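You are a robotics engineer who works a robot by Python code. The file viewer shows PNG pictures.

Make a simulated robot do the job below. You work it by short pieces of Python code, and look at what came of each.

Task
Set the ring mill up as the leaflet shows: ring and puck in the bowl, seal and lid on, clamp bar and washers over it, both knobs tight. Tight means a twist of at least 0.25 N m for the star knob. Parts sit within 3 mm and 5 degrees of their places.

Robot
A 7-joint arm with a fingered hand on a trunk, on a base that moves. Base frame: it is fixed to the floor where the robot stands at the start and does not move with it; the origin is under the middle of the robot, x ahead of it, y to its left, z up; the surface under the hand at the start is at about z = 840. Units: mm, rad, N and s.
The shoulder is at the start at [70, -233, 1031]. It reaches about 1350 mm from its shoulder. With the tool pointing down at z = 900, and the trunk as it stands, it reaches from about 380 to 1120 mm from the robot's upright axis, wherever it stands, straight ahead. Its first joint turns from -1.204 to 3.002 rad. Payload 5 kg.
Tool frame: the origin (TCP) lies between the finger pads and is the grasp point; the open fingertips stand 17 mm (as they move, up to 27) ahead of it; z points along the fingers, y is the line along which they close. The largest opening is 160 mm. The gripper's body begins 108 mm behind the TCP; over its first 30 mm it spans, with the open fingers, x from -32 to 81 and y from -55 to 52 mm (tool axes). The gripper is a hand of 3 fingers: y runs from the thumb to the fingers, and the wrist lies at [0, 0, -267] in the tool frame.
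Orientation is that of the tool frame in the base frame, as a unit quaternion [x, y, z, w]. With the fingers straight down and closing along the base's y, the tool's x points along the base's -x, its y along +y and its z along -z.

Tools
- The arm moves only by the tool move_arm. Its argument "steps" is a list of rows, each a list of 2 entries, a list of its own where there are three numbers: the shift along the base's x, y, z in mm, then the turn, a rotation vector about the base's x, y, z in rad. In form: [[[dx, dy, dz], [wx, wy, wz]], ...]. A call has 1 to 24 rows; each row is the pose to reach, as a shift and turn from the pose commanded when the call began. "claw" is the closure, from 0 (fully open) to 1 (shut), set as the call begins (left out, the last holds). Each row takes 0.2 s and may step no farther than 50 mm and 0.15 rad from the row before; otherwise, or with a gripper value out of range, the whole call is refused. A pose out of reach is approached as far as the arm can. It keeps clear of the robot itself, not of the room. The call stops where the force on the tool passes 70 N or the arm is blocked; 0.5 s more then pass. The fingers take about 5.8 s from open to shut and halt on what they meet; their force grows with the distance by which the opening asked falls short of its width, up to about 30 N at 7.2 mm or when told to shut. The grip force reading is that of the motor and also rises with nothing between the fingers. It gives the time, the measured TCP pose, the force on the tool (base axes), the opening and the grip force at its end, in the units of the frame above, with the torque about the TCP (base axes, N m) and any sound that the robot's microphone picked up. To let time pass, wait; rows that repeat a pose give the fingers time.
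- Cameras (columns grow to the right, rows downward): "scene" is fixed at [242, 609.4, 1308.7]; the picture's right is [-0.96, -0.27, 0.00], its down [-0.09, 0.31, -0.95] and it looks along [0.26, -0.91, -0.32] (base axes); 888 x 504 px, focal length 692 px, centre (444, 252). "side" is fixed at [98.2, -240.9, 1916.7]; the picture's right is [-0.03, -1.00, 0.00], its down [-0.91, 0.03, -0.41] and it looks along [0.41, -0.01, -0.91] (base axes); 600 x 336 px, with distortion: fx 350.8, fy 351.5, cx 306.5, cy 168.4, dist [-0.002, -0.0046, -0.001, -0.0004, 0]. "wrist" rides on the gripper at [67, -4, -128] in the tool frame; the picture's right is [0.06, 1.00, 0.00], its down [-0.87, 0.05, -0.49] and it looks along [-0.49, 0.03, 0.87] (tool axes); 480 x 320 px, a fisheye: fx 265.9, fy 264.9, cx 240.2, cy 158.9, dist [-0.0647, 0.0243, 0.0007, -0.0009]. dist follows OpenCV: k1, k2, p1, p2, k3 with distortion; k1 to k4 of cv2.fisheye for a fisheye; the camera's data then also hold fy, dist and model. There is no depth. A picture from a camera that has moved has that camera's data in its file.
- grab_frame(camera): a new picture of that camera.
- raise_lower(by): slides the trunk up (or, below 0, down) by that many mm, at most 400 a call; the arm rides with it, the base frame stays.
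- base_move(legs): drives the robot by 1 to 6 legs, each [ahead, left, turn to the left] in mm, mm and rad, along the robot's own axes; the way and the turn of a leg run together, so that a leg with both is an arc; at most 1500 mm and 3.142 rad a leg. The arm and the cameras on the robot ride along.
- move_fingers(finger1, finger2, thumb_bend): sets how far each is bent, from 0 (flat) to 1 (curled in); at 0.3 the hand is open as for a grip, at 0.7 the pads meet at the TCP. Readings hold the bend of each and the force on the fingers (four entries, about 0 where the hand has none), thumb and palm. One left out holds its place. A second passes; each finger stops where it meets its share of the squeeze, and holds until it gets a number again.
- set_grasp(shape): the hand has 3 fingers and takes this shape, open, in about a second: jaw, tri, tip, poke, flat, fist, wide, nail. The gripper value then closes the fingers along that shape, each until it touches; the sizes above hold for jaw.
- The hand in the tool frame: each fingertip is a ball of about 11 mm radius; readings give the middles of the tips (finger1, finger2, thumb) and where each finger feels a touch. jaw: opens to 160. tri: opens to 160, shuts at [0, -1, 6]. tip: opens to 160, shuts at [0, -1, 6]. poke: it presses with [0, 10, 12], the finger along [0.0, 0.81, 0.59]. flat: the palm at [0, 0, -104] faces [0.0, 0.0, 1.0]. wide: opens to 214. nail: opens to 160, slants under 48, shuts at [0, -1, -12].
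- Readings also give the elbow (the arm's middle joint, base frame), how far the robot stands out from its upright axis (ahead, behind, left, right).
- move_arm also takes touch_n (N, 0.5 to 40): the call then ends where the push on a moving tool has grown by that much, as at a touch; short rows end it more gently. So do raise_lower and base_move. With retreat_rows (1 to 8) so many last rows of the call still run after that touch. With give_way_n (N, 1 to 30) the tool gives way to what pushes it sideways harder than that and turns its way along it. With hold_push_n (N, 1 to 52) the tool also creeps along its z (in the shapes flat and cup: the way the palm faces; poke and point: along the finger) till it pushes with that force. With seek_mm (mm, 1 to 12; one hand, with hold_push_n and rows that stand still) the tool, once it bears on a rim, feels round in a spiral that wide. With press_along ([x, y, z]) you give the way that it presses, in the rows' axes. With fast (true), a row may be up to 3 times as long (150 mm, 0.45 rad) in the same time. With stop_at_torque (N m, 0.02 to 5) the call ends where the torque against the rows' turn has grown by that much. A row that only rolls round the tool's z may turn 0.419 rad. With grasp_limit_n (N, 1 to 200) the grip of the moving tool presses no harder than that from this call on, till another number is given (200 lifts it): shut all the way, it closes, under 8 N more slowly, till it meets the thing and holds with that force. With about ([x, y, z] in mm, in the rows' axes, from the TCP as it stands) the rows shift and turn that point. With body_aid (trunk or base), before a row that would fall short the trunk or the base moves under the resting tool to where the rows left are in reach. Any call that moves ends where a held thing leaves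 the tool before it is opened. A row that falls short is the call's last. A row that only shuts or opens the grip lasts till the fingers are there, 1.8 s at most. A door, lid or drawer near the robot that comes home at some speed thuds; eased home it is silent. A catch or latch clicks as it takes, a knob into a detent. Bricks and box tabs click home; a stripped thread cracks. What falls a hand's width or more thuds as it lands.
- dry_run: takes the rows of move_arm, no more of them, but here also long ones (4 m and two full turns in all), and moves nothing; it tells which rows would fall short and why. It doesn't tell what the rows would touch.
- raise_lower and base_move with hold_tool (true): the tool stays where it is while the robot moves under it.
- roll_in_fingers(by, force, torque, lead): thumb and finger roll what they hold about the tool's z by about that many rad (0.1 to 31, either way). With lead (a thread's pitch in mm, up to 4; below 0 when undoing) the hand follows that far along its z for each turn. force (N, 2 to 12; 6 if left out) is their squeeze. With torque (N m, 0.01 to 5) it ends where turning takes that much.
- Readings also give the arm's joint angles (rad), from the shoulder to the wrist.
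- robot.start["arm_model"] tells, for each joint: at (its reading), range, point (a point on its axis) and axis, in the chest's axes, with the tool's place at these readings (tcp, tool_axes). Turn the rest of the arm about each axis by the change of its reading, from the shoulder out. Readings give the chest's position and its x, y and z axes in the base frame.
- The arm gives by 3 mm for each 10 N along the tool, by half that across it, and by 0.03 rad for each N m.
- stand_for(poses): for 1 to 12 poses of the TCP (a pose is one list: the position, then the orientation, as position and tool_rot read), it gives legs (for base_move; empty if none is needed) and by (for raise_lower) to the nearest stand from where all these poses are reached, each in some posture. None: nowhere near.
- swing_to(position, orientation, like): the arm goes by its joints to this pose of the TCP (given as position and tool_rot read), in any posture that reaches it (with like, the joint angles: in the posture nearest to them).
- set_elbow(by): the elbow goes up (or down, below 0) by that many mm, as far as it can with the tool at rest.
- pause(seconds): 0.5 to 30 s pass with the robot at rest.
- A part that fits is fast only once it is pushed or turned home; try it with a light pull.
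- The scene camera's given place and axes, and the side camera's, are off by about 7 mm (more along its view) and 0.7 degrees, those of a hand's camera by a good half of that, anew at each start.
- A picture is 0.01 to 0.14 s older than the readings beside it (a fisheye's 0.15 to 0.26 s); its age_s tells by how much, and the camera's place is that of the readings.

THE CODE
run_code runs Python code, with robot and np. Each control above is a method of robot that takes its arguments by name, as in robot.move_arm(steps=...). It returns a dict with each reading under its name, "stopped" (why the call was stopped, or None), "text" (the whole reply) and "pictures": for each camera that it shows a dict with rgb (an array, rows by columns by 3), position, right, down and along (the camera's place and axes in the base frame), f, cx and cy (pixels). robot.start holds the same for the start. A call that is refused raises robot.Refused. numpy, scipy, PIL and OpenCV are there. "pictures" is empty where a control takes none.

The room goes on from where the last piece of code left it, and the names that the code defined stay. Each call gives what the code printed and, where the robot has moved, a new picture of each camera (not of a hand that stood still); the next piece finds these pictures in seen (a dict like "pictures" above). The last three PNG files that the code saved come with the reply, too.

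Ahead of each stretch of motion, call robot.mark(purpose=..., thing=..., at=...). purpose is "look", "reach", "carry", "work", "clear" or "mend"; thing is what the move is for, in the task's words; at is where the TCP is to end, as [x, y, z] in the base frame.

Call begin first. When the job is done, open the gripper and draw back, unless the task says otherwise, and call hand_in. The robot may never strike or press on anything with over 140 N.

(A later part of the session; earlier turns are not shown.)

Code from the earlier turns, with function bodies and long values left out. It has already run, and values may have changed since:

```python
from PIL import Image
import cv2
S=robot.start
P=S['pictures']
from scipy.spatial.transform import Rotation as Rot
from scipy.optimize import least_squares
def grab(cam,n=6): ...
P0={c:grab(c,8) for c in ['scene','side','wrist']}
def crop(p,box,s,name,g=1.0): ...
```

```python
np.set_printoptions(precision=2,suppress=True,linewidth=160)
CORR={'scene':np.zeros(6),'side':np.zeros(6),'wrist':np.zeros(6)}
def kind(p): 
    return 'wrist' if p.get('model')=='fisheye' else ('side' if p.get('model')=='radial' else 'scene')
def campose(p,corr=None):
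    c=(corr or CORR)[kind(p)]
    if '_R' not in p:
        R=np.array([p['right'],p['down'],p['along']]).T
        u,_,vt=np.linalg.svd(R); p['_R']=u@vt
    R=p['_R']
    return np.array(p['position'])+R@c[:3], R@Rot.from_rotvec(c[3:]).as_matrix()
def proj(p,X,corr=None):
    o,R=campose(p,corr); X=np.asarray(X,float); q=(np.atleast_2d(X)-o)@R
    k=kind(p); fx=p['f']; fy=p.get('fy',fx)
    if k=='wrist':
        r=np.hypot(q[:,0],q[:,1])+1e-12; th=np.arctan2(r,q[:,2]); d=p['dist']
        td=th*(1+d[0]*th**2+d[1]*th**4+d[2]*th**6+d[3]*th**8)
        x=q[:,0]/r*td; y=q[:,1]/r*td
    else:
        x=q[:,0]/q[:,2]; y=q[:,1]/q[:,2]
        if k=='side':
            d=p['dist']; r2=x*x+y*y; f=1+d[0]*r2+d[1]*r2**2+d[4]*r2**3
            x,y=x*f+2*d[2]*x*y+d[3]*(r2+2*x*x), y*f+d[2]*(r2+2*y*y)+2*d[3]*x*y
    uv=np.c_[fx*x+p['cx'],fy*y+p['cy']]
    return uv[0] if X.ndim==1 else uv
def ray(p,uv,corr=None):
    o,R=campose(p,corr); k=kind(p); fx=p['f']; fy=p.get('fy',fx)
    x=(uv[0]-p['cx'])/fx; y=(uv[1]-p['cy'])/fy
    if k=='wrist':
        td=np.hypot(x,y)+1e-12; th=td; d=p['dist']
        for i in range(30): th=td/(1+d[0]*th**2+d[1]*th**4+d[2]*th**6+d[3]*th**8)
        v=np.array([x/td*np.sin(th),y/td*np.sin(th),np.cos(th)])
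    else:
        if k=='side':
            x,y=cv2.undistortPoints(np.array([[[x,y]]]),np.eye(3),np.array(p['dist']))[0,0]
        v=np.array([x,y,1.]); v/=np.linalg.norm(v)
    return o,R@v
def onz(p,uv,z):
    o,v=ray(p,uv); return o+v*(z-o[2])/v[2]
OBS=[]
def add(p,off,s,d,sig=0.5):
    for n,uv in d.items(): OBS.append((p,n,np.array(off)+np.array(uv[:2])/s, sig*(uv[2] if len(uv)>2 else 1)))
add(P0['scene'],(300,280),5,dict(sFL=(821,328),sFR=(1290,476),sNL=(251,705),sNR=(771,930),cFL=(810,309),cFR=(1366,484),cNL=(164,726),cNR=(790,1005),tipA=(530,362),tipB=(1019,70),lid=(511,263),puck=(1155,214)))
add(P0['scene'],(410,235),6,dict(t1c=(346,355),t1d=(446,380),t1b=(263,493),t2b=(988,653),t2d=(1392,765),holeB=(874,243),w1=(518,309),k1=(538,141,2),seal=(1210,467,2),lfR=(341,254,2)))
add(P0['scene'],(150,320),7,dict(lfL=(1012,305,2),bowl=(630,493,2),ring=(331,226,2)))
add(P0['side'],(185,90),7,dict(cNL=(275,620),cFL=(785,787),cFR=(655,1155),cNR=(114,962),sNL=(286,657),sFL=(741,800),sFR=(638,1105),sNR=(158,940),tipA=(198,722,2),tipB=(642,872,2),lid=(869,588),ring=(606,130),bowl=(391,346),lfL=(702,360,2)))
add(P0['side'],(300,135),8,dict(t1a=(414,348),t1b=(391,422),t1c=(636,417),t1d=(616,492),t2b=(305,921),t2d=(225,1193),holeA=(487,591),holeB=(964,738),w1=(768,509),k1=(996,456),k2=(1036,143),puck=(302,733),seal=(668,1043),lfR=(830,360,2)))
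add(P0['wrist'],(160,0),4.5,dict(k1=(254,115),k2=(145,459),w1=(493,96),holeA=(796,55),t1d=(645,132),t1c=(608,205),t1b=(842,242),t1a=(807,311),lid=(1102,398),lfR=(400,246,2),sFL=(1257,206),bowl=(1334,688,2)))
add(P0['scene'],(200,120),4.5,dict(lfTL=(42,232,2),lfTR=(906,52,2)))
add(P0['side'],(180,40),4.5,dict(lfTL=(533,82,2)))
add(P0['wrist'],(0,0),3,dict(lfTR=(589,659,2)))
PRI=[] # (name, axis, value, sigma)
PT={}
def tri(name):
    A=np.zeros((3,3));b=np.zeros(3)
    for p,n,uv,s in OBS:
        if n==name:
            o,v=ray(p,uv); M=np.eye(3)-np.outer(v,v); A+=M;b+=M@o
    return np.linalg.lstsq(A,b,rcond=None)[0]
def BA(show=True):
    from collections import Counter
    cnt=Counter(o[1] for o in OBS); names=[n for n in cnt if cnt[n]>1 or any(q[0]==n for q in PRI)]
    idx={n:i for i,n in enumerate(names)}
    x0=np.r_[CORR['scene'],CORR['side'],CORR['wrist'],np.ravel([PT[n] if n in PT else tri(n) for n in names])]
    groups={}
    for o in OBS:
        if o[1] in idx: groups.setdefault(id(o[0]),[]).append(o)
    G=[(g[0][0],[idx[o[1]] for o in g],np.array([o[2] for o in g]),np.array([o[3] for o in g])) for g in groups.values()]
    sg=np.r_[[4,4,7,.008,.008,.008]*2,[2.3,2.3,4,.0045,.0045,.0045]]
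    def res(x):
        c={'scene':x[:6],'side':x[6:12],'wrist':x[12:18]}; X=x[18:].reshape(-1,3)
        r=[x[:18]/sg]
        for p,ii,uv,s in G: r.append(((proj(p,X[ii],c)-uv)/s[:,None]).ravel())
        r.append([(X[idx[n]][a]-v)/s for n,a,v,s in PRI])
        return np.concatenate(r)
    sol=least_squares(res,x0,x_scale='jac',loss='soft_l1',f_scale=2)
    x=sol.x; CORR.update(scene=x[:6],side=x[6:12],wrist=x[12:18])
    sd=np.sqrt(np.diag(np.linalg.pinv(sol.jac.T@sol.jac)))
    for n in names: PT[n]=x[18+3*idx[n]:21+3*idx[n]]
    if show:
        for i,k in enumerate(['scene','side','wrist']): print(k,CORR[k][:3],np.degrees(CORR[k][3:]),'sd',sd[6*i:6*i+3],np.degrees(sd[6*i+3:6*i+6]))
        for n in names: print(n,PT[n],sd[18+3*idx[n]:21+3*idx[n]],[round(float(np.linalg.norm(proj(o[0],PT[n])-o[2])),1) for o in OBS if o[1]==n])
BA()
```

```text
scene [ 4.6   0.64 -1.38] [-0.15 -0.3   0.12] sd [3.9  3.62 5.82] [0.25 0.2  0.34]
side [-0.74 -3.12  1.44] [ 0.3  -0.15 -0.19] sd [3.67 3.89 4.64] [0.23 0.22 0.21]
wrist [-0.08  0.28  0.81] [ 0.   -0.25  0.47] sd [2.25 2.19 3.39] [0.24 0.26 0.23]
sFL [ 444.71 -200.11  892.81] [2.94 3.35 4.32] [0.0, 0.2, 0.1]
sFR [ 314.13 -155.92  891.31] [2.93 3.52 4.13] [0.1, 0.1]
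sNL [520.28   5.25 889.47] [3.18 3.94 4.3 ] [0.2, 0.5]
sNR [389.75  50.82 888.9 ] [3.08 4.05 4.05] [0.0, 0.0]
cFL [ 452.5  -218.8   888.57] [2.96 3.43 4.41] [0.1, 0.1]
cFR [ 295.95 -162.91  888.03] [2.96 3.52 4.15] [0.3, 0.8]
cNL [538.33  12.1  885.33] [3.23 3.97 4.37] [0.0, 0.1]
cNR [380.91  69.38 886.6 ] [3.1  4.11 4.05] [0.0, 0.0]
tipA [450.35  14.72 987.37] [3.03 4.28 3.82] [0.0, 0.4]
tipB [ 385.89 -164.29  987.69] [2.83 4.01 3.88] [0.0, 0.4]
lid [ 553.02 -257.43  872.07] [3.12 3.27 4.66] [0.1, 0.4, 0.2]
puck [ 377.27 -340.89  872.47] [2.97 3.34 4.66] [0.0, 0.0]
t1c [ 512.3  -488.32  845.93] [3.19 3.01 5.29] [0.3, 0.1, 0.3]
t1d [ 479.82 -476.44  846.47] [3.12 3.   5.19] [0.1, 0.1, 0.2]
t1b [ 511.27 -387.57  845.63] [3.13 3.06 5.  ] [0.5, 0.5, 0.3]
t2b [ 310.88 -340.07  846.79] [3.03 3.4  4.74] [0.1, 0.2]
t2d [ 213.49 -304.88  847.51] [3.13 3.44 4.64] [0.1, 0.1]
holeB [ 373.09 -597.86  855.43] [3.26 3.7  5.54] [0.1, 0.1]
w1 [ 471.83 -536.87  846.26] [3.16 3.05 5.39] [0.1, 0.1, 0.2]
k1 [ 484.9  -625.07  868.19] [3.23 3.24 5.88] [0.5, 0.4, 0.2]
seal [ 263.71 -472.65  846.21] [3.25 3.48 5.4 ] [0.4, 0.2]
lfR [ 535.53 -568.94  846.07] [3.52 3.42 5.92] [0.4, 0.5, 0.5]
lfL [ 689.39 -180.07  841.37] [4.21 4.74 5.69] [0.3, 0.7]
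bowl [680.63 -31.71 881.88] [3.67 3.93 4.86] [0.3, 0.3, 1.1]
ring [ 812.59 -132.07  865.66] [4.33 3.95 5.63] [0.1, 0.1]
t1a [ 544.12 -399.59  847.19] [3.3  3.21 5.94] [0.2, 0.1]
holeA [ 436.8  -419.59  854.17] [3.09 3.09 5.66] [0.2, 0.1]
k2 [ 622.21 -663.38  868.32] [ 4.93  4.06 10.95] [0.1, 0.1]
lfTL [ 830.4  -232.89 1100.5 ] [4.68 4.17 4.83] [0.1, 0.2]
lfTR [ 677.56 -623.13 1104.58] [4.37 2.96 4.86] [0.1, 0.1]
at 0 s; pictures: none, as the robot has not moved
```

```python
for n in ['t1a','t1b','t1c','t1d','t2b','t2d']: PRI.append((n,2,845,1.0))
for n in ['sFL','sFR','sNL','sNR']: PRI.append((n,2,890.5,1.0))
BA(False); print({k:PT[k].round(1).tolist() for k in PT})
def circ(c,r,n=90,a0=0,a1=2*np.pi):
    t=np.linspace(a0,a1,n); return np.c_[c[0]+r*np.cos(t),c[1]+r*np.sin(t),np.full(n,c[2])]
def over(p,box,s,name,curves=(),pts=(),g=0.8):
    a=(255*(p['rgb']/255.)**g).astype(np.uint8)
    im=Image.fromarray(a).crop(box); im=np.array(im.resize((int(im.width*s),int(im.height*s)),Image.BICUBIC))
    cols=[(0,255,0),(255,0,255),(0,255,255),(255,255,0),(255,80,0),(0,0,255)]
    for i,C in enumerate(curves):
        uv=(proj(p,C)-np.array(box[:2]))*s
        for u in uv:
            if np.all(np.abs(u)<1e4): cv2.circle(im,(int(u[0]),int(u[1])),1,cols[i%6],-1)
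    for X in pts:
        u=(proj(p,np.array(X,float))-np.array(box[:2]))*s; cv2.drawMarker(im,(int(u[0]),int(u[1])),(255,0,0),cv2.MARKER_CROSS,14,1)
    Image.fromarray(im).save(name)
def fitc(p,off,s,pix,z):
    X=np.array([onz(p,np.array(off)+np.array(u)/s,z) for u in pix])
    sol=least_squares(lambda q:np.hypot(X[:,0]-q[0],X[:,1]-q[1])-q[2],[*X[:,:2].mean(0),20]); return sol.x,np.abs(sol.fun).max()
sc=P0['scene']; sd=P0['side']
print('bowl outer',fitc(sc,(150,320),7,[(273,565),(530,686),(982,465),(740,336),(400,410),(860,603)],881))
print('bowl inner',fitc(sc,(150,320),7,[(334,545),(560,640),(918,455),(740,349),(480,390),(830,560)],884))
print('ring outer',fitc(sc,(150,320),7,[(131,268),(280,313),(528,200),(400,146),(240,172)],868))
print('ring inner',fitc(sc,(150,320),7,[(177,258),(280,294),(486,202),(400,162)],868))
print('lid',fitc(sc,(300,280),5,[(313,338),(712,318),(440,421),(600,243),(400,254)],849))
print('lid knob',fitc(sc,(300,280),5,[(447,265),(575,262),(511,291),(511,236)],871))
print('puck',fitc(sc,(410,235),6,[(641,530),(809,535),(725,496),(725,562)],871))
print('seal out',fitc(sc,(410,235),6,[(990,458),(1436,487),(1180,378),(1250,568)],844))
print('seal in',fitc(sc,(410,235),6,[(1016,460),(1410,487),(1180,402),(1250,543)],844))
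print('nest out',fitc(sc,(300,280),5,[(1105,580),(810,422),(810,741),(620,704),(620,455)],895))
print('nest in',fitc(sc,(300,280),5,[(1057,580),(810,451),(810,712),(620,673),(620,495)],895))
print('washer',fitc(sc,(410,235),6,[(473,310),(565,310),(518,292),(518,326)],844))
print('washer2',fitc(sc,(150,320),7,[(268,148),(300,127),(345,119),(385,124),(399,136)],844))
def hz(p,uv,xy):
    o,v=ray(p,uv); t=((np.array(xy)-o[:2])@v[:2])/(v[:2]@v[:2]); return o+v*t
for n,u in dict(top=(530,356),sh=(533,468),thr=(532,432),shL=(480,468),shR=(586,468),tL=(505,400),tR=(556,400),nL=(511,455),nR=(553,455),foot=(543,787)).items(): print(n,hz(sc,np.array([300,280])+np.array(u)/5,PT['tipA'][:2]))
for n,u in dict(top=(538,141),L=(461,145),R=(614,148),Lb=(461,178),Rb=(614,182),hl=(498,210),hr=(578,210)).items(): print('k',n,hz(sc,np.array([410,235])+np.array(u)/6,PT['k1'][:2]))
print('leaflet foot',onz(sc,(150+450/7,320+78/7),841),onz(sc,(150+1012/7,320+315/7),841))
print('table back',onz(sc,(150,320+218/7),840),onz(sc,(150+520/7,320),840))
print('table front',onz(sd,(57,207),840),onz(sd,(225,270),840))
print('bar corners',[onz(sd,np.array([300,135])+np.array(u)/8,852) for u in [(447,535),(1034,712),(1013,800),(420,621)]])
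```

```text
{'sFL': [445.6, -199.3, 891.6], 'sFR': [314.8, -154.4, 890.5], 'sNL': [520.8, 7.0, 890.2], 'sNR': [390.3, 53.2, 889.8], 'cFL': [453.2, -217.5, 888.0], 'cFR': [296.7, -161.4, 887.1], 'cNL': [539.0, 13.6, 885.9], 'cNR': [381.7, 71.1, 886.9], 'tipA': [450.7, 16.1, 987.6], 'tipB': [386.2, -163.0, 987.1], 'lid': [553.9, -256.6, 871.5], 'puck': [378.0, -339.8, 871.1], 't1c': [513.1, -487.5, 844.8], 't1d': [480.6, -475.6, 845.0], 't1b': [512.1, -386.7, 844.7], 't2b': [311.7, -339.0, 845.1], 't2d': [214.3, -304.0, 845.3], 'holeB': [373.8, -597.5, 853.1], 'w1': [472.6, -536.1, 844.6], 'k1': [485.6, -624.5, 866.4], 'seal': [264.3, -471.9, 843.9], 'lfR': [536.3, -568.3, 844.6], 'lfL': [690.2, -178.8, 841.8], 'bowl': [681.4, -30.7, 882.5], 'ring': [813.2, -130.9, 866.7], 't1a': [545.2, -398.5, 845.1], 'holeA': [437.6, -418.7, 852.7], 'k2': [622.9, -662.8, 867.3], 'lfTL': [830.2, -232.4, 1101.3], 'lfTR': [677.6, -622.8, 1104.0]}
bowl outer (array([681.96, -31.27,  58.96]), np.float64(0.5182499263667708))
bowl inner (array([682.14, -30.69,  48.9 ]), np.float64(0.8207705067622015))
ring outer (array([ 811.07, -128.38,   36.83]), np.float64(0.7875378601051821))
ring inner (array([ 811.17, -128.83,   28.99]), np.float64(0.32200696166651))
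lid (array([ 555.9 , -261.2 ,   60.49]), np.float64(2.0372887130424715))
lid knob (array([ 554.06, -257.28,   18.67]), np.float64(0.03755255607855901))
puck (array([ 378.22, -338.97,   20.39]), np.float64(0.6749760633651718))
seal out (array([ 264.89, -471.41,   61.85]), np.float64(2.3811497661891607))
seal in (array([ 264.75, -469.92,   50.01]), np.float64(2.6828711079562737))
nest out (array([417.24, -73.17,  70.26]), np.float64(0.9208128200309744))
nest in (array([416.11, -70.8 ,  58.03]), np.float64(0.7381987937762915))
washer (array([ 472.54, -538.05,   13.9 ]), np.float64(7.887626787450586e-05))
washer2 (array([ 865.31, -201.72,   13.8 ]), np.float64(0.30667730868039733))
top [450.6   16.06 988.92]
sh [450.64  16.07 963.49]
thr [450.63  16.07 971.73]
shL [460.73  19.9  964.06]
shR [440.4   12.58 963.12]
tL [455.58  17.9  979.25]
tR [445.87  14.4  978.81]
nL [454.77  17.59 966.68]
nR [446.72  14.69 966.31]
foot [450.47  16.01 887.67]
k top [ 485.04 -624.62  867.2 ]
k L [ 509.04 -619.31  865.5 ]
k R [ 461.16 -628.93  865.51]
k Lb [ 508.91 -619.35  854.25]
k Rb [ 460.89 -628.97  853.95]
k hl [ 497.19 -622.06  843.42]
k hr [ 472.03 -627.09  844.01]
leaflet foot [ 864.38 -244.26  841.  ] [ 688.41 -176.05  841.  ]
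table back [ 918.54 -160.24  840.  ] [ 874.46 -287.64  840.  ]
table front [472.81 557.58 840.  ] [262.84   1.74 840.  ]
bar corners [array([ 462.11, -404.44,  852.  ]), array([ 383.9 , -626.71,  852.  ]), array([ 349.69, -612.86,  852.  ]), array([ 426.83, -390.87,  852.  ])]
at 0 s; pictures: none, as the robot has not moved
```

```python
def Rdown(yaw):  # yaw 0: tool x = -X, y=+Y
    return Rot.from_euler('z',yaw)*Rot.from_quat([0,1,0,0])
def tips(r):
    R=Rot.from_quat(r['tool_rot']); return np.array(r['position'])+R.apply(np.array(r['fingertips']))
over(sc,(400,0,530,120),8,'a.png',pts=tips(S),g=0.6)
over(sd,(380,0,540,200),6,'b.png',pts=tips(S),g=0.6)
def pose(x,yaw): return [*map(float,x),*map(float,Rdown(yaw).as_quat())]
th=np.arctan2(*(PT['tipA']-PT['tipB'])[[1,0]]); print(np.degrees(th))
for nm,x in dict(bowl=(681,-31,870),ring=(812,-130,875),nest=(418,-73,915),nestH=(418,-73,1040),puck=(378,-340,875),seal=(264,-471,858),lid=(554,-257,870),bar=(405,-508,860),w1=(472,-537,855),w2=(865,-202,855),k1=(485,-624,870),k2=(623,-663,870),A=(451,16,1000),B=(386,-163,1000)).items():
    out=[]
    for yaw in [-200,-155,-110,-65,-20,25,70,115]:
        r=robot.stand_for(poses=[pose(x,np.radians(yaw))]); out.append((yaw,r.get('legs'),r.get('by')))
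    print(nm,out)
print(r)
```

```text
70.21369547686382
bowl [(-200, [], 0.0), (-155, [], 0.0), (-110, [], 0.0), (-65, [], 0.0), (-20, [], 0.0), (25, [], 0.0), (70, [], 0.0), (115, [], 0.0)]
ring [(-200, [], 0.0), (-155, [], 0.0), (-110, [], 0.0), (-65, [], 0.0), (-20, [], 0.0), (25, [], 0.0), (70, [], 0.0), (115, [], 0.0)]
nest [(-200, [], 0.0), (-155, [], 0.0), (-110, [], 0.0), (-65, [[-75.0, 0.0, 0.0]], 0.0), (-20, [], 0.0), (25, [], 0.0), (70, [], 0.0), (115, [], 0.0)]
nestH [(-200, [], 0.0), (-155, [], 0.0), (-110, [], 0.0), (-65, [], 0.0), (-20, [], 0.0), (25, [], 0.0), (70, [], 0.0), (115, [], 0.0)]
puck [(-200, [[-75.0, 0.0, 0.0]], 0.0), (-155, [[-75.0, 0.0, 0.0]], 0.0), (-110, [[-75.0, 75.0, 0.0]], 0.0), (-65, [[-75.0, 0.0, 0.0]], 0.0), (-20, [[-75.0, 0.0, 0.0]], 0.0), (25, [[-75.0, 0.0, 0.0]], 0.0), (70, [[-75.0, 0.0, 0.0]], 0.0), (115, [[-75.0, 0.0, 0.0]], 0.0)]
seal [(-200, [], -200.0), (-155, [], -200.0), (-110, [], -200.0), (-65, [], -200.0), (-20, [], -200.0), (25, [], -200.0), (70, [], -200.0), (115, [], -200.0)]
lid [(-200, [], 0.0), (-155, [], 0.0), (-110, [], 0.0), (-65, [], 0.0), (-20, [], 0.0), (25, [], 0.0), (70, [], 0.0), (115, [], 0.0)]
bar [(-200, [], 0.0), (-155, [], 0.0), (-110, [], 0.0), (-65, [], 0.0), (-20, [], 0.0), (25, [], 0.0), (70, [], 0.0), (115, [], 0.0)]
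w1 [(-200, [], 0.0), (-155, [], 0.0), (-110, [], 0.0), (-65, [], 0.0), (-20, [], 0.0), (25, [], 0.0), (70, [], 0.0), (115, [], 0.0)]
w2 [(-200, [], 0.0), (-155, [], -200.0), (-110, [], 0.0), (-65, [], 0.0), (-20, [], 0.0), (25, [], 0.0), (70, [], 0.0), (115, [], 0.0)]
k1 [(-200, [], 0.0), (-155, [], 0.0), (-110, [], 0.0), (-65, [], 0.0), (-20, [], 0.0), (25, [], 0.0), (70, [], 0.0), (115, [], 0.0)]
k2 [(-200, [], 0.0), (-155, [], 0.0), (-110, [], 0.0), (-65, [], 0.0), (-20, [], 0.0), (25, [], 0.0), (70, [], 0.0), (115, [], 0.0)]
A [(-200, [], 0.0), (-155, [], 0.0), (-110, [], 0.0), (-65, [], -100.0), (-20, [], 0.0), (25, [], 0.0), (70, [], 0.0), (115, [], 0.0)]
B [(-200, [], -100.0), (-155, [], -100.0), (-110, [], -100.0), (-65, [], -100.0), (-20, [], -100.0), (25, [], -100.0), (70, [], -100.0), (115, [], -100.0)]
{'stopped': None, 'text': 'legs: []\nby: -100.0', 'legs': [], 'by': -100.0, 'pictures': {}}
at 0 s; pictures: scene, wrist, side, a.png, b.png
```

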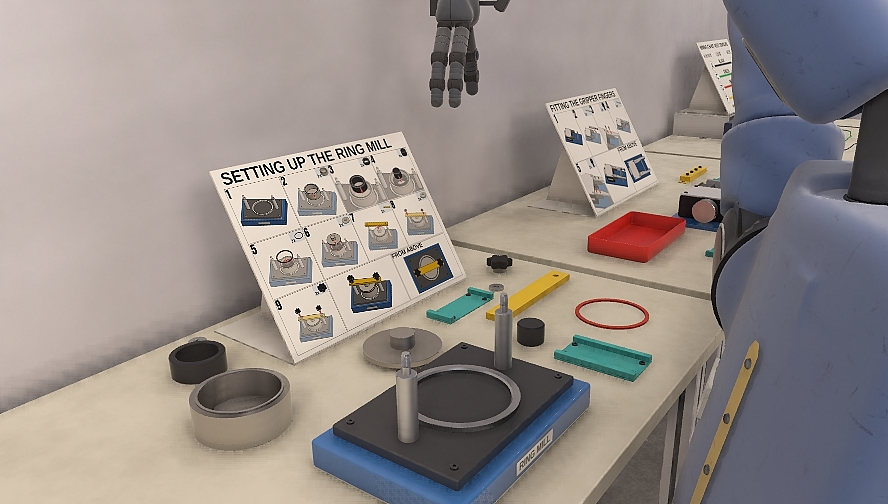

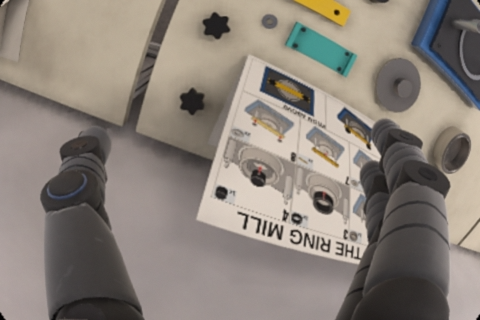

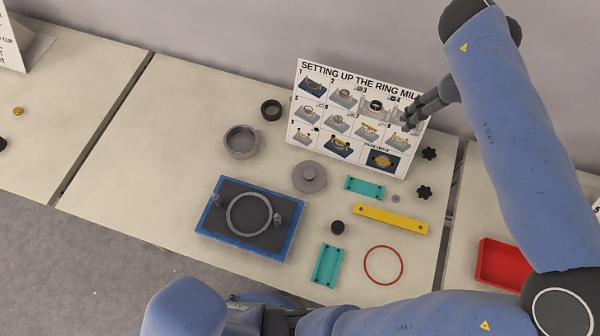

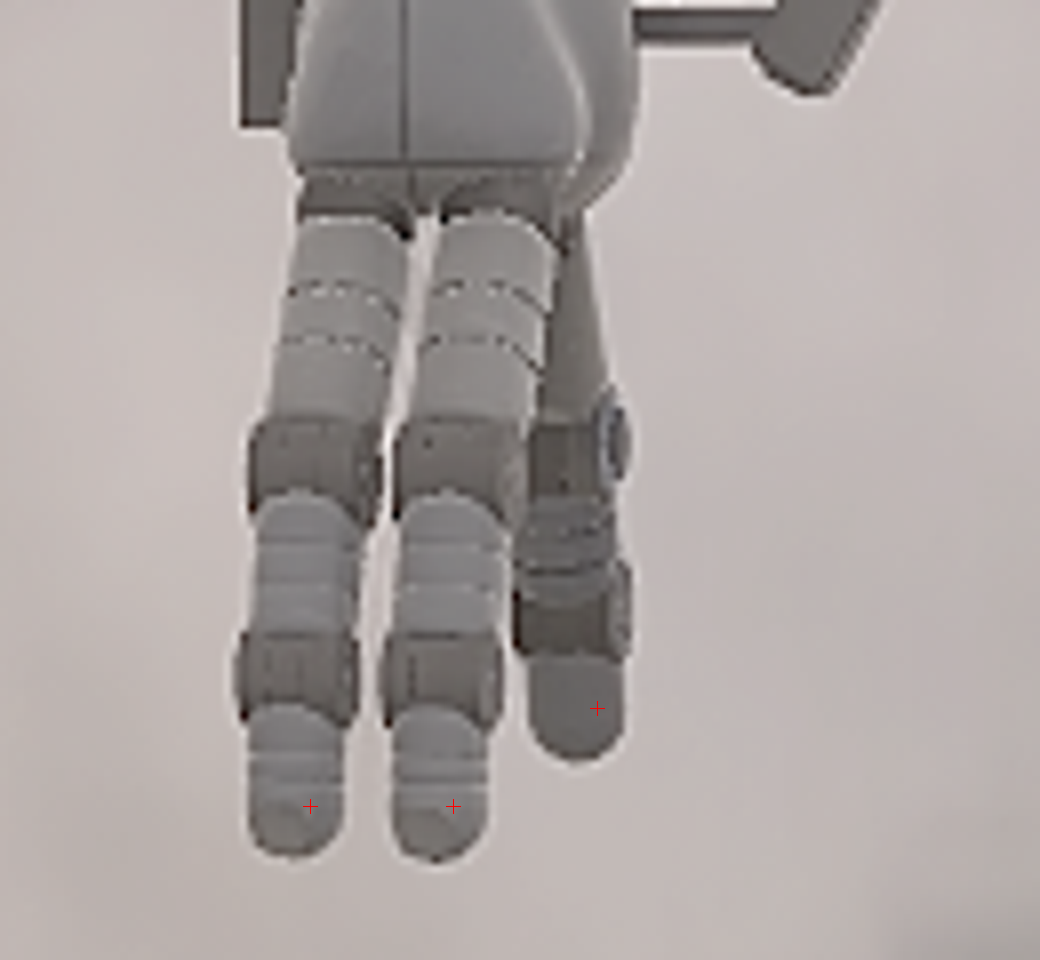

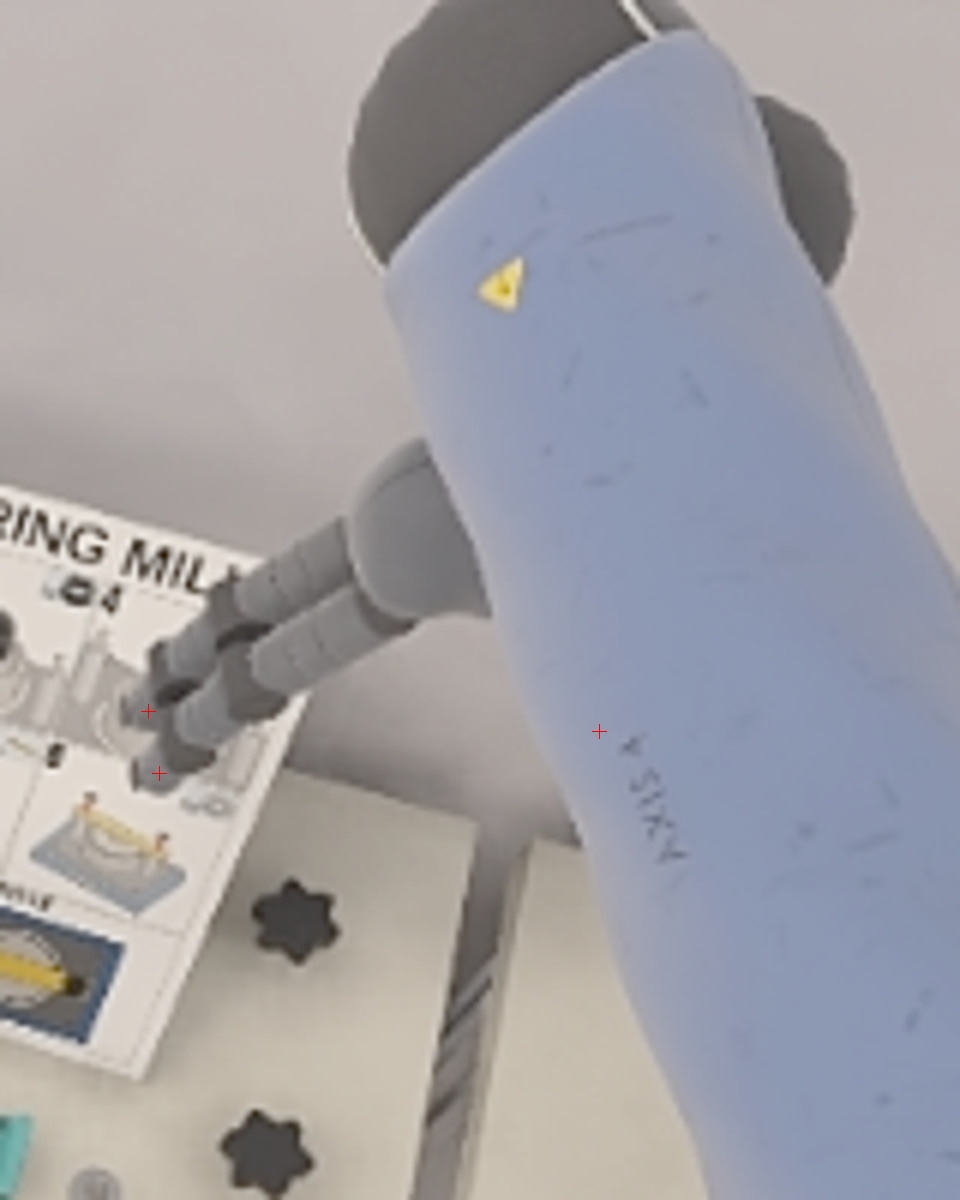

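```python
def known(name,X,s=0.8):
    PT[name]=np.array(X,float)
    for a in range(3): PRI.append((name,a,X[a],s))
T=tips(S)
for i in range(3): known('f0_%d'%i,T[i])
add(sc,(400,0),8,{'f0_0':(438,814),'f0_1':(295,810),'f0_2':(577,716)})
add(sd,(380,0),6,{'f0_0':(154,768,2),'f0_1':(140,708,2)})
BA(False); print(CORR); print({k:PT[k].round(1).tolist() for k in ['bowl','ring','tipA','tipB','puck','seal','lid','w1','k1','k2']})
# table back edge
b1=onz(sd,(156,52),840); b2=onz(sd,(380+478/6,822/6),840); print(b1,b2)
e=(b1-b2)/np.linalg.norm(b1-b2); nb=np.array([e[1],-e[0],0]); print(e,nb)
from scipy.ndimage import gaussian_filter, map_coordinates
def warp(p,X):
    uv=proj(p,X.reshape(-1,3))-.5; g=p['rgb'].astype(float).mean(2)
    return map_coordinates(g,[uv[:,1],uv[:,0]],order=1,cval=np.nan).reshape(X.shape[:2])
ss,zz=np.meshgrid(np.arange(-300,1400,2.),np.arange(1400,800,-2.))
ims=[]
for p in [sc,sd,P0['wrist']]:
    X=b2+ss[...,None]*e+60*nb; X[...,2]=zz
    w=warp(p,X); w=np.nan_to_num(w,nan=150); h=gaussian_filter(w,2)-gaussian_filter(w,14); ims.append(np.clip(128+h*50,0,255))
Image.fromarray(np.vstack(ims).astype(np.uint8)).resize((1275,1350)).save('a.png')
r=robot.dry_run(steps=[[[50,400,-60],[0,0,-1.0]],[[132,552,-200],[0,0,-1.92]],[[132,552,-310],[0,0,-1.92]]]); print(r)
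Y=np.radians
ps=[pose((681,-31,870),Y(-110)),pose((418,-73,915),Y(-110)),pose((378,-340,875),Y(-110)),pose((264,-471,858),Y(-110)),pose((405,-508,860),Y(-110)),pose((865,-202,845),Y(-110)),pose((623,-663,870),Y(-20)),pose((451,16,1000),Y(-20)),pose((386,-163,1000),Y(-20)),pose((386,-163,1050),Y(-110)),pose((418,-73,1040),Y(-110)),pose((378,-340,1040),Y(-110))]
print(robot.stand_for(poses=ps))
```

```text
{'scene': array([ 4.9 ,  0.41, -3.28, -0.  , -0.  ,  0.01]), 'side': array([ 0.15, -2.44, -2.63,  0.  , -0.  ,  0.  ]), 'wrist': array([-1.  , -1.15, -0.11,  0.  , -0.01,  0.01])}
{'bowl': [680.2, -32.1, 882.5], 'ring': [811.8, -132.7, 867.0], 'tipA': [449.2, 15.4, 987.7], 'tipB': [384.1, -163.9, 987.2], 'puck': [375.4, -341.0, 871.2], 'seal': [261.1, -473.1, 843.9], 'lid': [551.8, -258.2, 871.6], 'w1': [469.6, -537.8, 844.9], 'k1': [482.5, -626.4, 866.8], 'k2': [620.0, -665.0, 867.4]}
[1110.19  333.25  840.  ] [ 692.08 -793.09  840.  ]
[0.35 0.94 0.  ] [ 0.94 -0.35  0.  ]
{'stopped': None, 'text': 'would fall short: row 2, 3 (row 2: joint 2, 5 at its end (1 is at the shoulder); short by 180.0 mm and 0.75 rad; another posture of the arm reaches the last pose; with body_aid the robot looks for a place from which the rows are in reach)\nfingertips at the last pose, as now bent (base frame): [[770.0, -47.0, 870.0], [760.0, -75.0, 870.0], [594.0, 2.0, 872.0]]', 'would fall short': 'row 2, 3 (row 2: joint 2, 5 at its end (1 is at the shoulder); short by 180.0 mm and 0.75 rad; another posture of the arm reaches the last pose; with body_aid the robot looks for a place from which the rows are in reach)', 'fingertips at the last pose, as now bent (base frame)': [[770.0, -47.0, 870.0], [760.0, -75.0, 870.0], [594.0, 2.0, 872.0]], 'pictures': {}}
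{'stopped': None, 'text': 'legs: [[-75.0, 75.0, 0.0]]\nby: 0.0', 'legs': [[-75.0, 75.0, 0.0]], 'by': 0.0, 'pictures': {}}
at 0 s; pictures: scene, wrist, side, a.png
```

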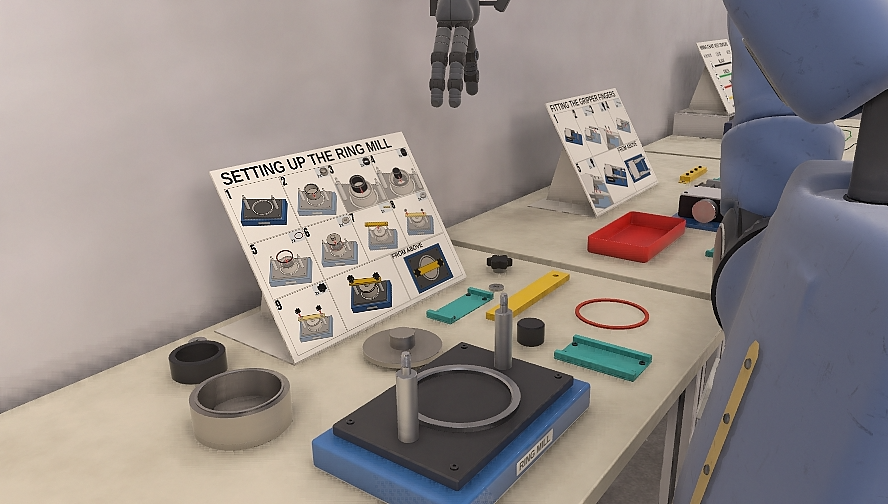

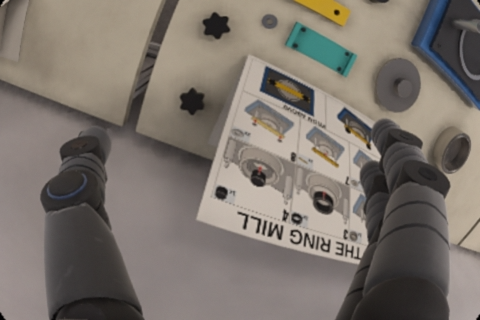

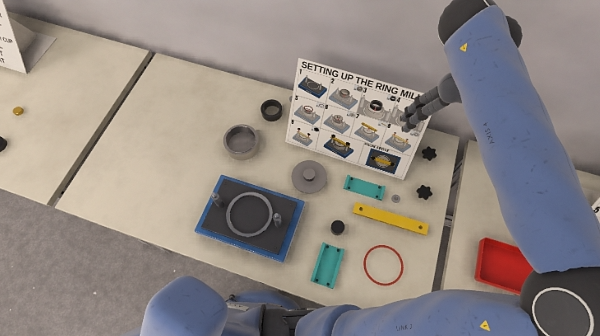

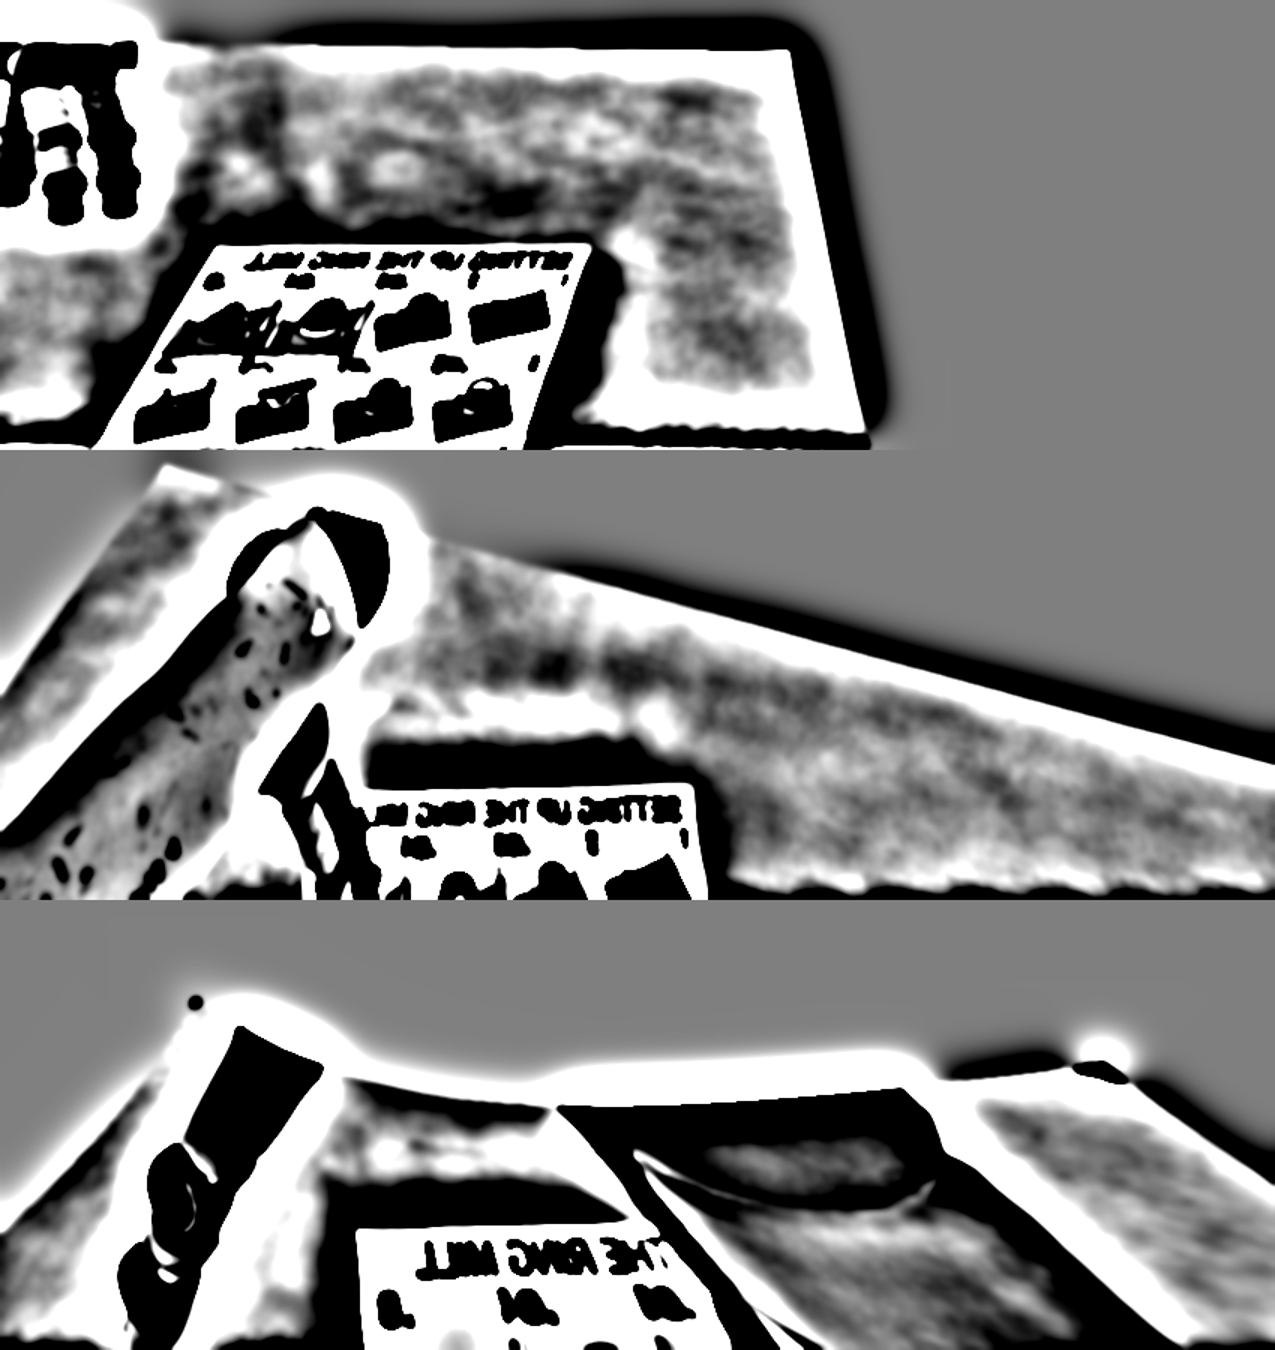

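```python
ss,zz=np.meshgrid(np.arange(600,760,2.),np.arange(1130,930,-2.))
for d in range(0,200,10):
    X=b2+ss[...,None]*e+d*nb; X[...,2]=zz
    hs=[]
    for p in [sc,sd]:
        w=warp(p,X); hs.append(gaussian_filter(w,1.5)-gaussian_filter(w,6))
    m=np.isfinite(hs[0]+hs[1])&(np.abs(hs[0])<1.2)&(np.abs(hs[1])<1.2)
    if m.sum()>300: print(d,m.sum(),round(np.corrcoef(hs[0][m],hs[1][m])[0,1],2),end=' | ')
print()
AM=S['arm_model']; q0=np.array(AM['at']); LIM=np.array(AM['range'])
AX=np.array(AM['axis']); AX/=np.linalg.norm(AX,axis=1)[:,None]; PO=np.array(AM['point'])
def fk(q,full=False):
    R=np.eye(3); t=np.zeros(3); pts=[]; axs=[]
    for i in range(7):
        pts.append(R@PO[i]+t); axs.append(R@AX[i])
        Ri=cv2.Rodrigues(AX[i]*(q[i]-q0[i]))[0]; t=t+R@(PO[i]-Ri@PO[i]); R=R@Ri
    p=R@np.array(AM['tcp'])+t; Rt=R@np.array(AM['tool_axes']).T
    return (p,Rt,np.array(pts),np.array(axs)) if full else (p,Rt)
def ik(x,R,chest,qs,w=0.02,hd=0):
    Rc=Rot.from_euler('z',hd).as_matrix(); xt=Rc.T@(np.array(x)-chest); Rt=Rc.T@R.as_matrix()
    mid=LIM.mean(1); half=(LIM[:,1]-LIM[:,0])/2
    def res(q):
        p,Rq=fk(q); return np.r_[(p-xt)/100,cv2.Rodrigues(Rq@Rt.T)[0].ravel()*3,w*((q-mid)/half)**5]
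    s=least_squares(res,np.clip(qs,LIM[:,0]+1e-3,LIM[:,1]-1e-3),bounds=(LIM[:,0],LIM[:,1]),max_nfev=60)
    return s.x,np.linalg.norm(s.fun[:6])*100
tg=dict(bowl=(681,-31,870),ring=(812,-130,875),nest=(418,-73,915),nestH=(418,-73,1040),puck=(378,-340,875),seal=(264,-471,858),sealH=(264,-471,1000),lid=(554,-257,870),w2=(865,-202,855),k2=(623,-663,870),A=(451,16,1040),B=(386,-163,1040))
for ch in [(0,0,1030),(-100,50,1030),(-100,50,880),(-150,100,880),(-150,100,780)]:
    print(ch)
    for nm,x in tg.items():
        q,er=ik(x,Rdown(Y(-110)),np.array(ch),np.r_[q0[:6],2.0]); print('  ',nm,q,round(er,1),'elbow',(fk(q,True)[2][3]+ch).round())
```

```text
0 7480 0.24 | 10 7359 0.38 | 20 7327 0.46 | 30 7343 0.32 | 40 7380 0.26 | 50 7447 0.27 | 60 7555 0.3 | 70 7656 0.36 | 80 7972 0.35 | 90 7315 0.25 | 100 6823 0.15 | 110 6255 0.08 | 120 5645 -0.03 | 130 5120 -0.08 | 140 4803 -0.03 | 150 4488 0.05 | 160 4171 0.05 | 170 3845 -0.08 | 180 3333 -0.24 | 190 2861 -0.15 | 
(0, 0, 1030)
   bowl [-1.15  2.57  1.42  1.85 -1.46  0.46  3.  ] 94.0 elbow [ 518. -502. 1229.]
   ring [-1.15  2.57  1.35  1.67 -1.47  0.35  3.  ] 27.9 elbow [ 519. -502. 1226.]
   nest [-0.88  2.49  1.34  2.19 -1.47  0.81  3.  ] 183.2 elbow [ 432. -539. 1327.]
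   nestH [-0.51  2.57  1.21  2.13 -1.47  1.05  3.  ] 145.4 elbow [ 319. -503. 1454.]
   puck [ 0.02  2.57 -0.06  2.51 -0.63  0.61  3.  ] 57.5 elbow [  93. -534. 1504.]
   seal [ 0.31  2.57 -0.57  2.51 -0.74  0.61  2.61] 63.1 elbow [ -44. -549. 1481.]
   sealH [ 0.61  2.57 -0.27  2.51 -1.09  0.89  2.62] 14.6 elbow [-170. -541. 1435.]
   lid [-0.91  2.2   1.19  2.2  -1.47  0.49  3.  ] 56.7 elbow [ 358. -660. 1245.]
   w2 [-1.15  2.57  1.25  1.52 -1.46  0.35  2.83] 17.5 elbow [ 520. -503. 1223.]
   k2 [-0.29  2.24  0.03  1.78 -1.11  0.56  2.38] 0.0 elbow [ 202. -668. 1356.]
   A [-0.72  2.57  1.4   2.05 -1.47  0.95  3.  ] 176.2 elbow [ 395. -501. 1400.]
   B [-0.34  2.42  1.08  2.27 -1.47  1.07  3.  ] 119.5 elbow [ 233. -571. 1446.]
(-100, 50, 1030)
   bowl [-1.15  2.57  1.36  1.73 -1.43  0.38  3.  ] 52.3 elbow [ 419. -452. 1227.]
   ring [-1.15  2.57  1.27  1.47 -1.41  0.34  2.81] 49.6 elbow [ 420. -453. 1224.]
   nest [-0.89  2.45  1.28  2.11 -1.47  0.69  3.  ] 120.6 elbow [ 329. -509. 1310.]
   nestH [-0.58  2.57  1.13  2.03 -1.47  0.92  3.  ] 89.1 elbow [ 247. -454. 1436.]
   puck [-0.47  1.99  0.79  2.39 -1.47  0.47  3.  ] 7.7 elbow [ 104. -680. 1248.]
   seal [ 0.35  2.24 -0.33  2.47 -1.11  0.45  2.7 ] 0.0 elbow [-117. -626. 1363.]
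   sealH [ 0.43  2.37 -0.16  2.35 -1.24  0.75  2.59] 0.0 elbow [-166. -573. 1410.]
   lid [-0.93  2.25  1.14  2.04 -1.47  0.39  3.  ] 2.2 elbow [ 282. -591. 1250.]
   w2 [-1.15  2.57  1.17  1.33 -1.36  0.36  2.66] 50.9 elbow [ 421. -454. 1220.]
   k2 [-0.56  2.29  0.18  1.46 -1.12  0.65  2.24] 0.0 elbow [ 198. -593. 1334.]
   A [-0.75  2.57  1.32  1.96 -1.47  0.84  3.  ] 116.7 elbow [ 309. -452. 1386.]
   B [-0.45  2.38  1.04  2.18 -1.47  0.89  3.  ] 65.0 elbow [ 170. -539. 1414.]
(-100, 50, 880)
   bowl [-0.97  2.57  1.36  1.69 -1.47  0.53  3.  ] 62.5 elbow [ 376. -452. 1157.]
   ring [-1.    2.57  1.28  1.43 -1.47  0.45  2.77] 72.3 elbow [ 385. -453. 1141.]
   nest [-0.53  2.57  1.12  2.02 -1.47  0.94  3.  ] 80.9 elbow [ 228. -454. 1298.]
   nestH [-0.34  2.57  1.08  1.95 -1.47  1.06  3.  ] 45.9 elbow [ 145. -454. 1339.]
   puck [ 0.01  2.34  0.38  2.28 -1.22  0.79  2.93] 0.0 elbow [  -1. -571. 1284.]
   seal [ 0.43  2.38 -0.15  2.35 -1.25  0.77  2.58] 0.0 elbow [-168. -569. 1263.]
   sealH [ 0.41  2.55 -0.05  2.14 -1.39  1.01  2.34] 0.0 elbow [-184. -490. 1325.]
   lid [-0.47  2.45  0.74  1.95 -1.28  0.72  2.94] 0.0 elbow [ 195. -513. 1272.]
   w2 [-1.03  2.57  1.23  1.28 -1.47  0.42  2.61] 71.3 elbow [ 394. -453. 1125.]
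   k2 [-0.46  2.45  0.09  1.33 -1.24  0.88  2.09] 0.0 elbow [ 193. -531. 1258.]
   A [-0.51  2.57  1.27  1.88 -1.47  0.99  3.  ] 96.8 elbow [ 216. -452. 1306.]
   B [-0.18  2.53  0.92  2.04 -1.47  1.07  3.  ] 7.1 elbow [  74. -475. 1348.]
(-150, 100, 880)
   bowl [-0.96  2.57  1.3   1.61 -1.47  0.5   2.95] 56.4 elbow [ 325. -402. 1158.]
   ring [-1.02  2.57  1.26  1.3  -1.47  0.43  2.65] 79.8 elbow [ 341. -403. 1131.]
   nest [-0.54  2.53  1.07  1.99 -1.47  0.86  3.  ] 46.0 elbow [ 179. -424. 1284.]
   nestH [-0.35  2.57  1.01  1.91 -1.47  0.99  3.  ] 14.3 elbow [ 102. -405. 1336.]
   puck [-0.05  2.36  0.3   2.14 -1.23  0.76  2.77] 0.0 elbow [ -28. -515. 1287.]
   seal [ 0.32  2.37 -0.18  2.2  -1.23  0.73  2.47] 0.0 elbow [-174. -522. 1274.]
   sealH [ 0.3   2.54 -0.1   2.   -1.38  0.96  2.24] 0.0 elbow [-183. -445. 1336.]
   lid [-0.5   2.47  0.66  1.81 -1.29  0.73  2.78] 0.0 elbow [ 160. -456. 1270.]
   w2 [-1.07  2.57  1.24  1.14 -1.47  0.38  2.48] 84.1 elbow [ 353. -403. 1109.]
   k2 [-0.63  2.51  0.04  1.06 -1.22  1.02  1.95] 0.0 elbow [ 216. -455. 1230.]
   A [-0.51  2.57  1.2   1.84 -1.47  0.93  3.  ] 63.9 elbow [ 168. -403. 1305.]
   B [-0.14  2.57  0.72  1.97 -1.39  1.05  2.88] 0.1 elbow [  11. -411. 1359.]
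(-150, 100, 780)
   bowl [-0.83  2.57  1.27  1.56 -1.47  0.59  2.91] 79.1 elbow [ 287. -402. 1107.]
   ring [-0.9   2.57  1.23  1.28 -1.47  0.5   2.63] 104.8 elbow [ 310. -403. 1078.]
   nest [-0.38  2.57  1.02  1.92 -1.47  0.97  3.  ] 14.4 elbow [ 116. -405. 1230.]
   nestH [-0.24  2.57  0.98  1.82 -1.47  1.06  2.96] 50.8 elbow [  51. -406. 1253.]
   puck [ 0.02  2.48  0.3   2.   -1.31  0.93  2.62] 0.0 elbow [ -54. -464. 1233.]
   seal [ 0.31  2.49 -0.11  2.07 -1.33  0.9   2.32] 0.0 elbow [-184. -471. 1217.]
   sealH [ 0.33  2.57 -0.04  1.88 -1.47  1.02  2.14] 38.2 elbow [-200. -433. 1240.]
   lid [-0.41  2.57  0.63  1.67 -1.4   0.87  2.63] 0.1 elbow [ 138. -414. 1214.]
   w2 [-0.95  2.57  1.2   1.14 -1.47  0.45  2.48] 108.7 elbow [ 324. -403. 1057.]
   k2 [-0.63  2.57  0.06  0.89 -1.47  1.08  1.7 ] 15.0 elbow [ 224. -431. 1144.]
   A [-0.4   2.57  1.18  1.76 -1.47  1.    3.  ] 81.7 elbow [ 120. -403. 1229.]
   B [-0.06  2.57  0.73  1.85 -1.47  1.11  2.78] 39.2 elbow [ -24. -411. 1265.]
at 0 s; pictures: none, as the robot has not moved
```

```python
import time
mid=LIM.mean(1); half=(LIM[:,1]-LIM[:,0])/2
def ikf(x,R,chest,qs,hd=0,it=60):
    Rc=Rot.from_euler('z',hd).as_matrix(); xt=Rc.T@(np.array(x)-chest); Rt=Rc.T@R.as_matrix(); q=np.array(qs,float)
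    for k in range(it):
        p,Rq,pts,axs=fk(q,True)
        er=np.r_[(xt-p)/400,cv2.Rodrigues(Rt@Rq.T)[0].ravel()]
        J=np.vstack([np.cross(axs,p-pts).T/400,axs.T])
        s=(q-mid)/half; W=1/(1+30*s**16)
        Ji=(W[:,None]*J.T)@np.linalg.inv((J*W)@J.T+1e-4*np.eye(6))
        N=np.eye(7)-np.linalg.pinv(J)@J
        dq=Ji@er+(N@(-0.5*s**7/half) if k<it-5 else 0)
        q=np.clip(q+dq*min(1,0.3/np.abs(dq).max()),LIM[:,0],LIM[:,1])
    p,Rq=fk(q); return q,np.linalg.norm(xt-p)+300*np.linalg.norm(cv2.Rodrigues(Rt@Rq.T)[0])
def marg(q): return np.min(np.minimum(q-LIM[:,0],LIM[:,1]-q)[:6])
rng=np.random.default_rng(0)
t0=time.time()
for ch in [(0,0,1030),(0,0,1300),(0,0,1500)]:
  for nm in ['bowl','nest']:
    sols=[]
    for i in range(25):
        q,er=ikf(tg[nm],Rdown(Y(0)),np.array(ch),rng.uniform(LIM[:,0],LIM[:,1]))
        if er<1 and not any(np.abs(q-s).max()<0.4 for s in sols): sols.append(q)
    for q in sols: print(ch,nm,q,round(marg(q),2),(fk(q,True)[2][3]+ch).round())
print(time.time()-t0)
```

```text
(0, 0, 1030) bowl [ 2.27  0.38 -2.09  1.94 -1.12  0.52  1.52] 0.35 [ 489. -403. 1361.]
(0, 0, 1030) nest [ 2.42  0.57 -1.82  2.51 -1.09  0.6   2.  ] 0.01 [ 399. -496. 1399.]
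(0, 0, 1300) bowl [ 1.82  0.38 -2.07  1.91 -1.11  0.09  1.49] 0.36 [ 590. -404. 1417.]
(0, 0, 1500) bowl [ 1.47  0.36 -2.04  1.71 -1.08 -0.16  1.33] 0.38 [ 600. -397. 1433.]
(0, 0, 1500) bowl [ 0.23 -0.01 -0.4   1.77  0.21 -1.99 -1.37] 0.01 [ 228. -213.  963.]
(0, 0, 1500) nest [ 1.49  0.42 -2.14  2.31 -1.14 -0.45  1.81] 0.2 [ 591. -427. 1443.]
1.5752885341644287
at 0 s; pictures: none, as the robot has not moved
```

```python
qB=np.array([1.82,0.38,-2.07,1.91,-1.11,0.09,0.3])
out=[]
for bx in [0,-75,-150]:
  for by in [0,75]:
    for cz in [1030,1150,1300,1430]:
        ms=[]
        for nm,x in tg.items():
            q,er=ikf(x,Rdown(Y(70)),np.array([bx,by,cz]),qB,it=40); ms.append(marg(q) if er<1 else -er/100)
        print(bx,by,cz,np.array(ms))
print(list(tg))
```

```text
0 0 1030 [ 0.35  0.29  0.01  0.14 -1.1  -1.58 -4.75  0.21  0.26 -0.87  0.28  0.04]
0 0 1150 [ 0.36  0.31 -0.48  0.01 -1.45 -1.93 -1.44  0.18  0.29 -0.02  0.16 -0.92]
0 0 1300 [ 0.36  0.33 -0.14 -0.5  -0.81 -0.98 -1.92  0.24  0.32  0.14  0.1  -1.64]
0 0 1430 [ 0.36  0.35  0.11 -0.11  0.07  0.06 -1.09  0.31  0.35  0.31  0.14 -1.2 ]
0 75 1030 [ 0.31  0.26 -0.37  0.1  -0.75 -0.45 -7.26  0.14  0.23 -1.31  0.21  0.03]
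0 75 1150 [ 0.33  0.29 -0.93 -0.33 -0.9  -0.68 -0.34  0.18  0.27 -0.09  0.08 -1.02]
0 75 1300 [ 0.34  0.32 -0.59 -0.96 -0.24  0.01 -0.66  0.24  0.3   0.12  0.02 -1.73]
0 75 1430 [ 0.35  0.34  0.07 -0.55  0.13  0.16  0.    0.3   0.34  0.31  0.06 -1.31]
-75 0 1030 [ 0.33  0.27  0.15  0.28  0.02 -3.69 -3.18  0.22  0.24  0.    0.33  0.17]
-75 0 1150 [ 0.35  0.3   0.1   0.16 -0.14 -0.87 -3.62  0.25  0.27  0.07  0.3   0.04]
-75 0 1300 [ 0.35  0.32  0.13  0.1   0.05 -0.08 -0.86  0.29  0.3   0.18  0.25 -0.19]
-75 0 1430 [ 0.36  0.34  0.25  0.14  0.2   0.15 -0.17  0.33  0.34  0.31  0.28  0.02]
-75 75 1030 [ 0.31  0.25  0.11  0.22 -0.05  0.04 -5.3   0.17  0.22 -0.21  0.29  0.12]
-75 75 1150 [0.33 0.28 0.06 0.12 0.01 0.02 0.06 0.21 0.26 0.05 0.23 0.03]
-75 75 1300 [ 0.34  0.31  0.09  0.05  0.11  0.1   0.02  0.26  0.3   0.18  0.18 -0.29]
-75 75 1430 [0.35 0.34 0.21 0.09 0.25 0.25 0.09 0.32 0.33 0.31 0.21 0.01]
-150 0 1030 [ 0.32  0.24  0.31  0.28  0.12 -1.35 -1.85  0.23  0.16  0.05  0.33  0.21]
code9:14: RuntimeWarning: divide by zero encountered in scalar divide
  q=np.clip(q+dq*min(1,0.3/np.abs(dq).max()),LIM[:,0],LIM[:,1])
-150 0 1150 [ 0.33  0.27  0.26  0.31  0.15 -0.89 -1.34  0.26  0.24  0.11  0.37  0.2 ]
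-150 0 1300 [ 0.34  0.3   0.29  0.26  0.21  0.08 -0.83  0.3   0.27  0.21  0.39  0.14]
-150 0 1430 [0.35 0.32 0.35 0.29 0.29 0.26 0.05 0.34 0.3  0.32 0.38 0.18]
-150 75 1030 [ 0.29  0.23  0.27  0.23  0.03 -3.71 -3.03  0.19  0.14  0.03  0.29  0.15]
-150 75 1150 [ 0.31  0.26  0.22  0.28  0.08  0.14 -3.79  0.23  0.23  0.1   0.33  0.19]
-150 75 1300 [0.33 0.29 0.25 0.22 0.18 0.08 0.14 0.28 0.27 0.21 0.34 0.14]
-150 75 1430 [0.35 0.32 0.33 0.26 0.29 0.35 0.06 0.33 0.3  0.32 0.36 0.17]
['bowl', 'ring', 'nest', 'nestH', 'puck', 'seal', 'sealH', 'lid', 'w2', 'k2', 'A', 'B']
at 0 s; pictures: none, as the robot has not moved
```

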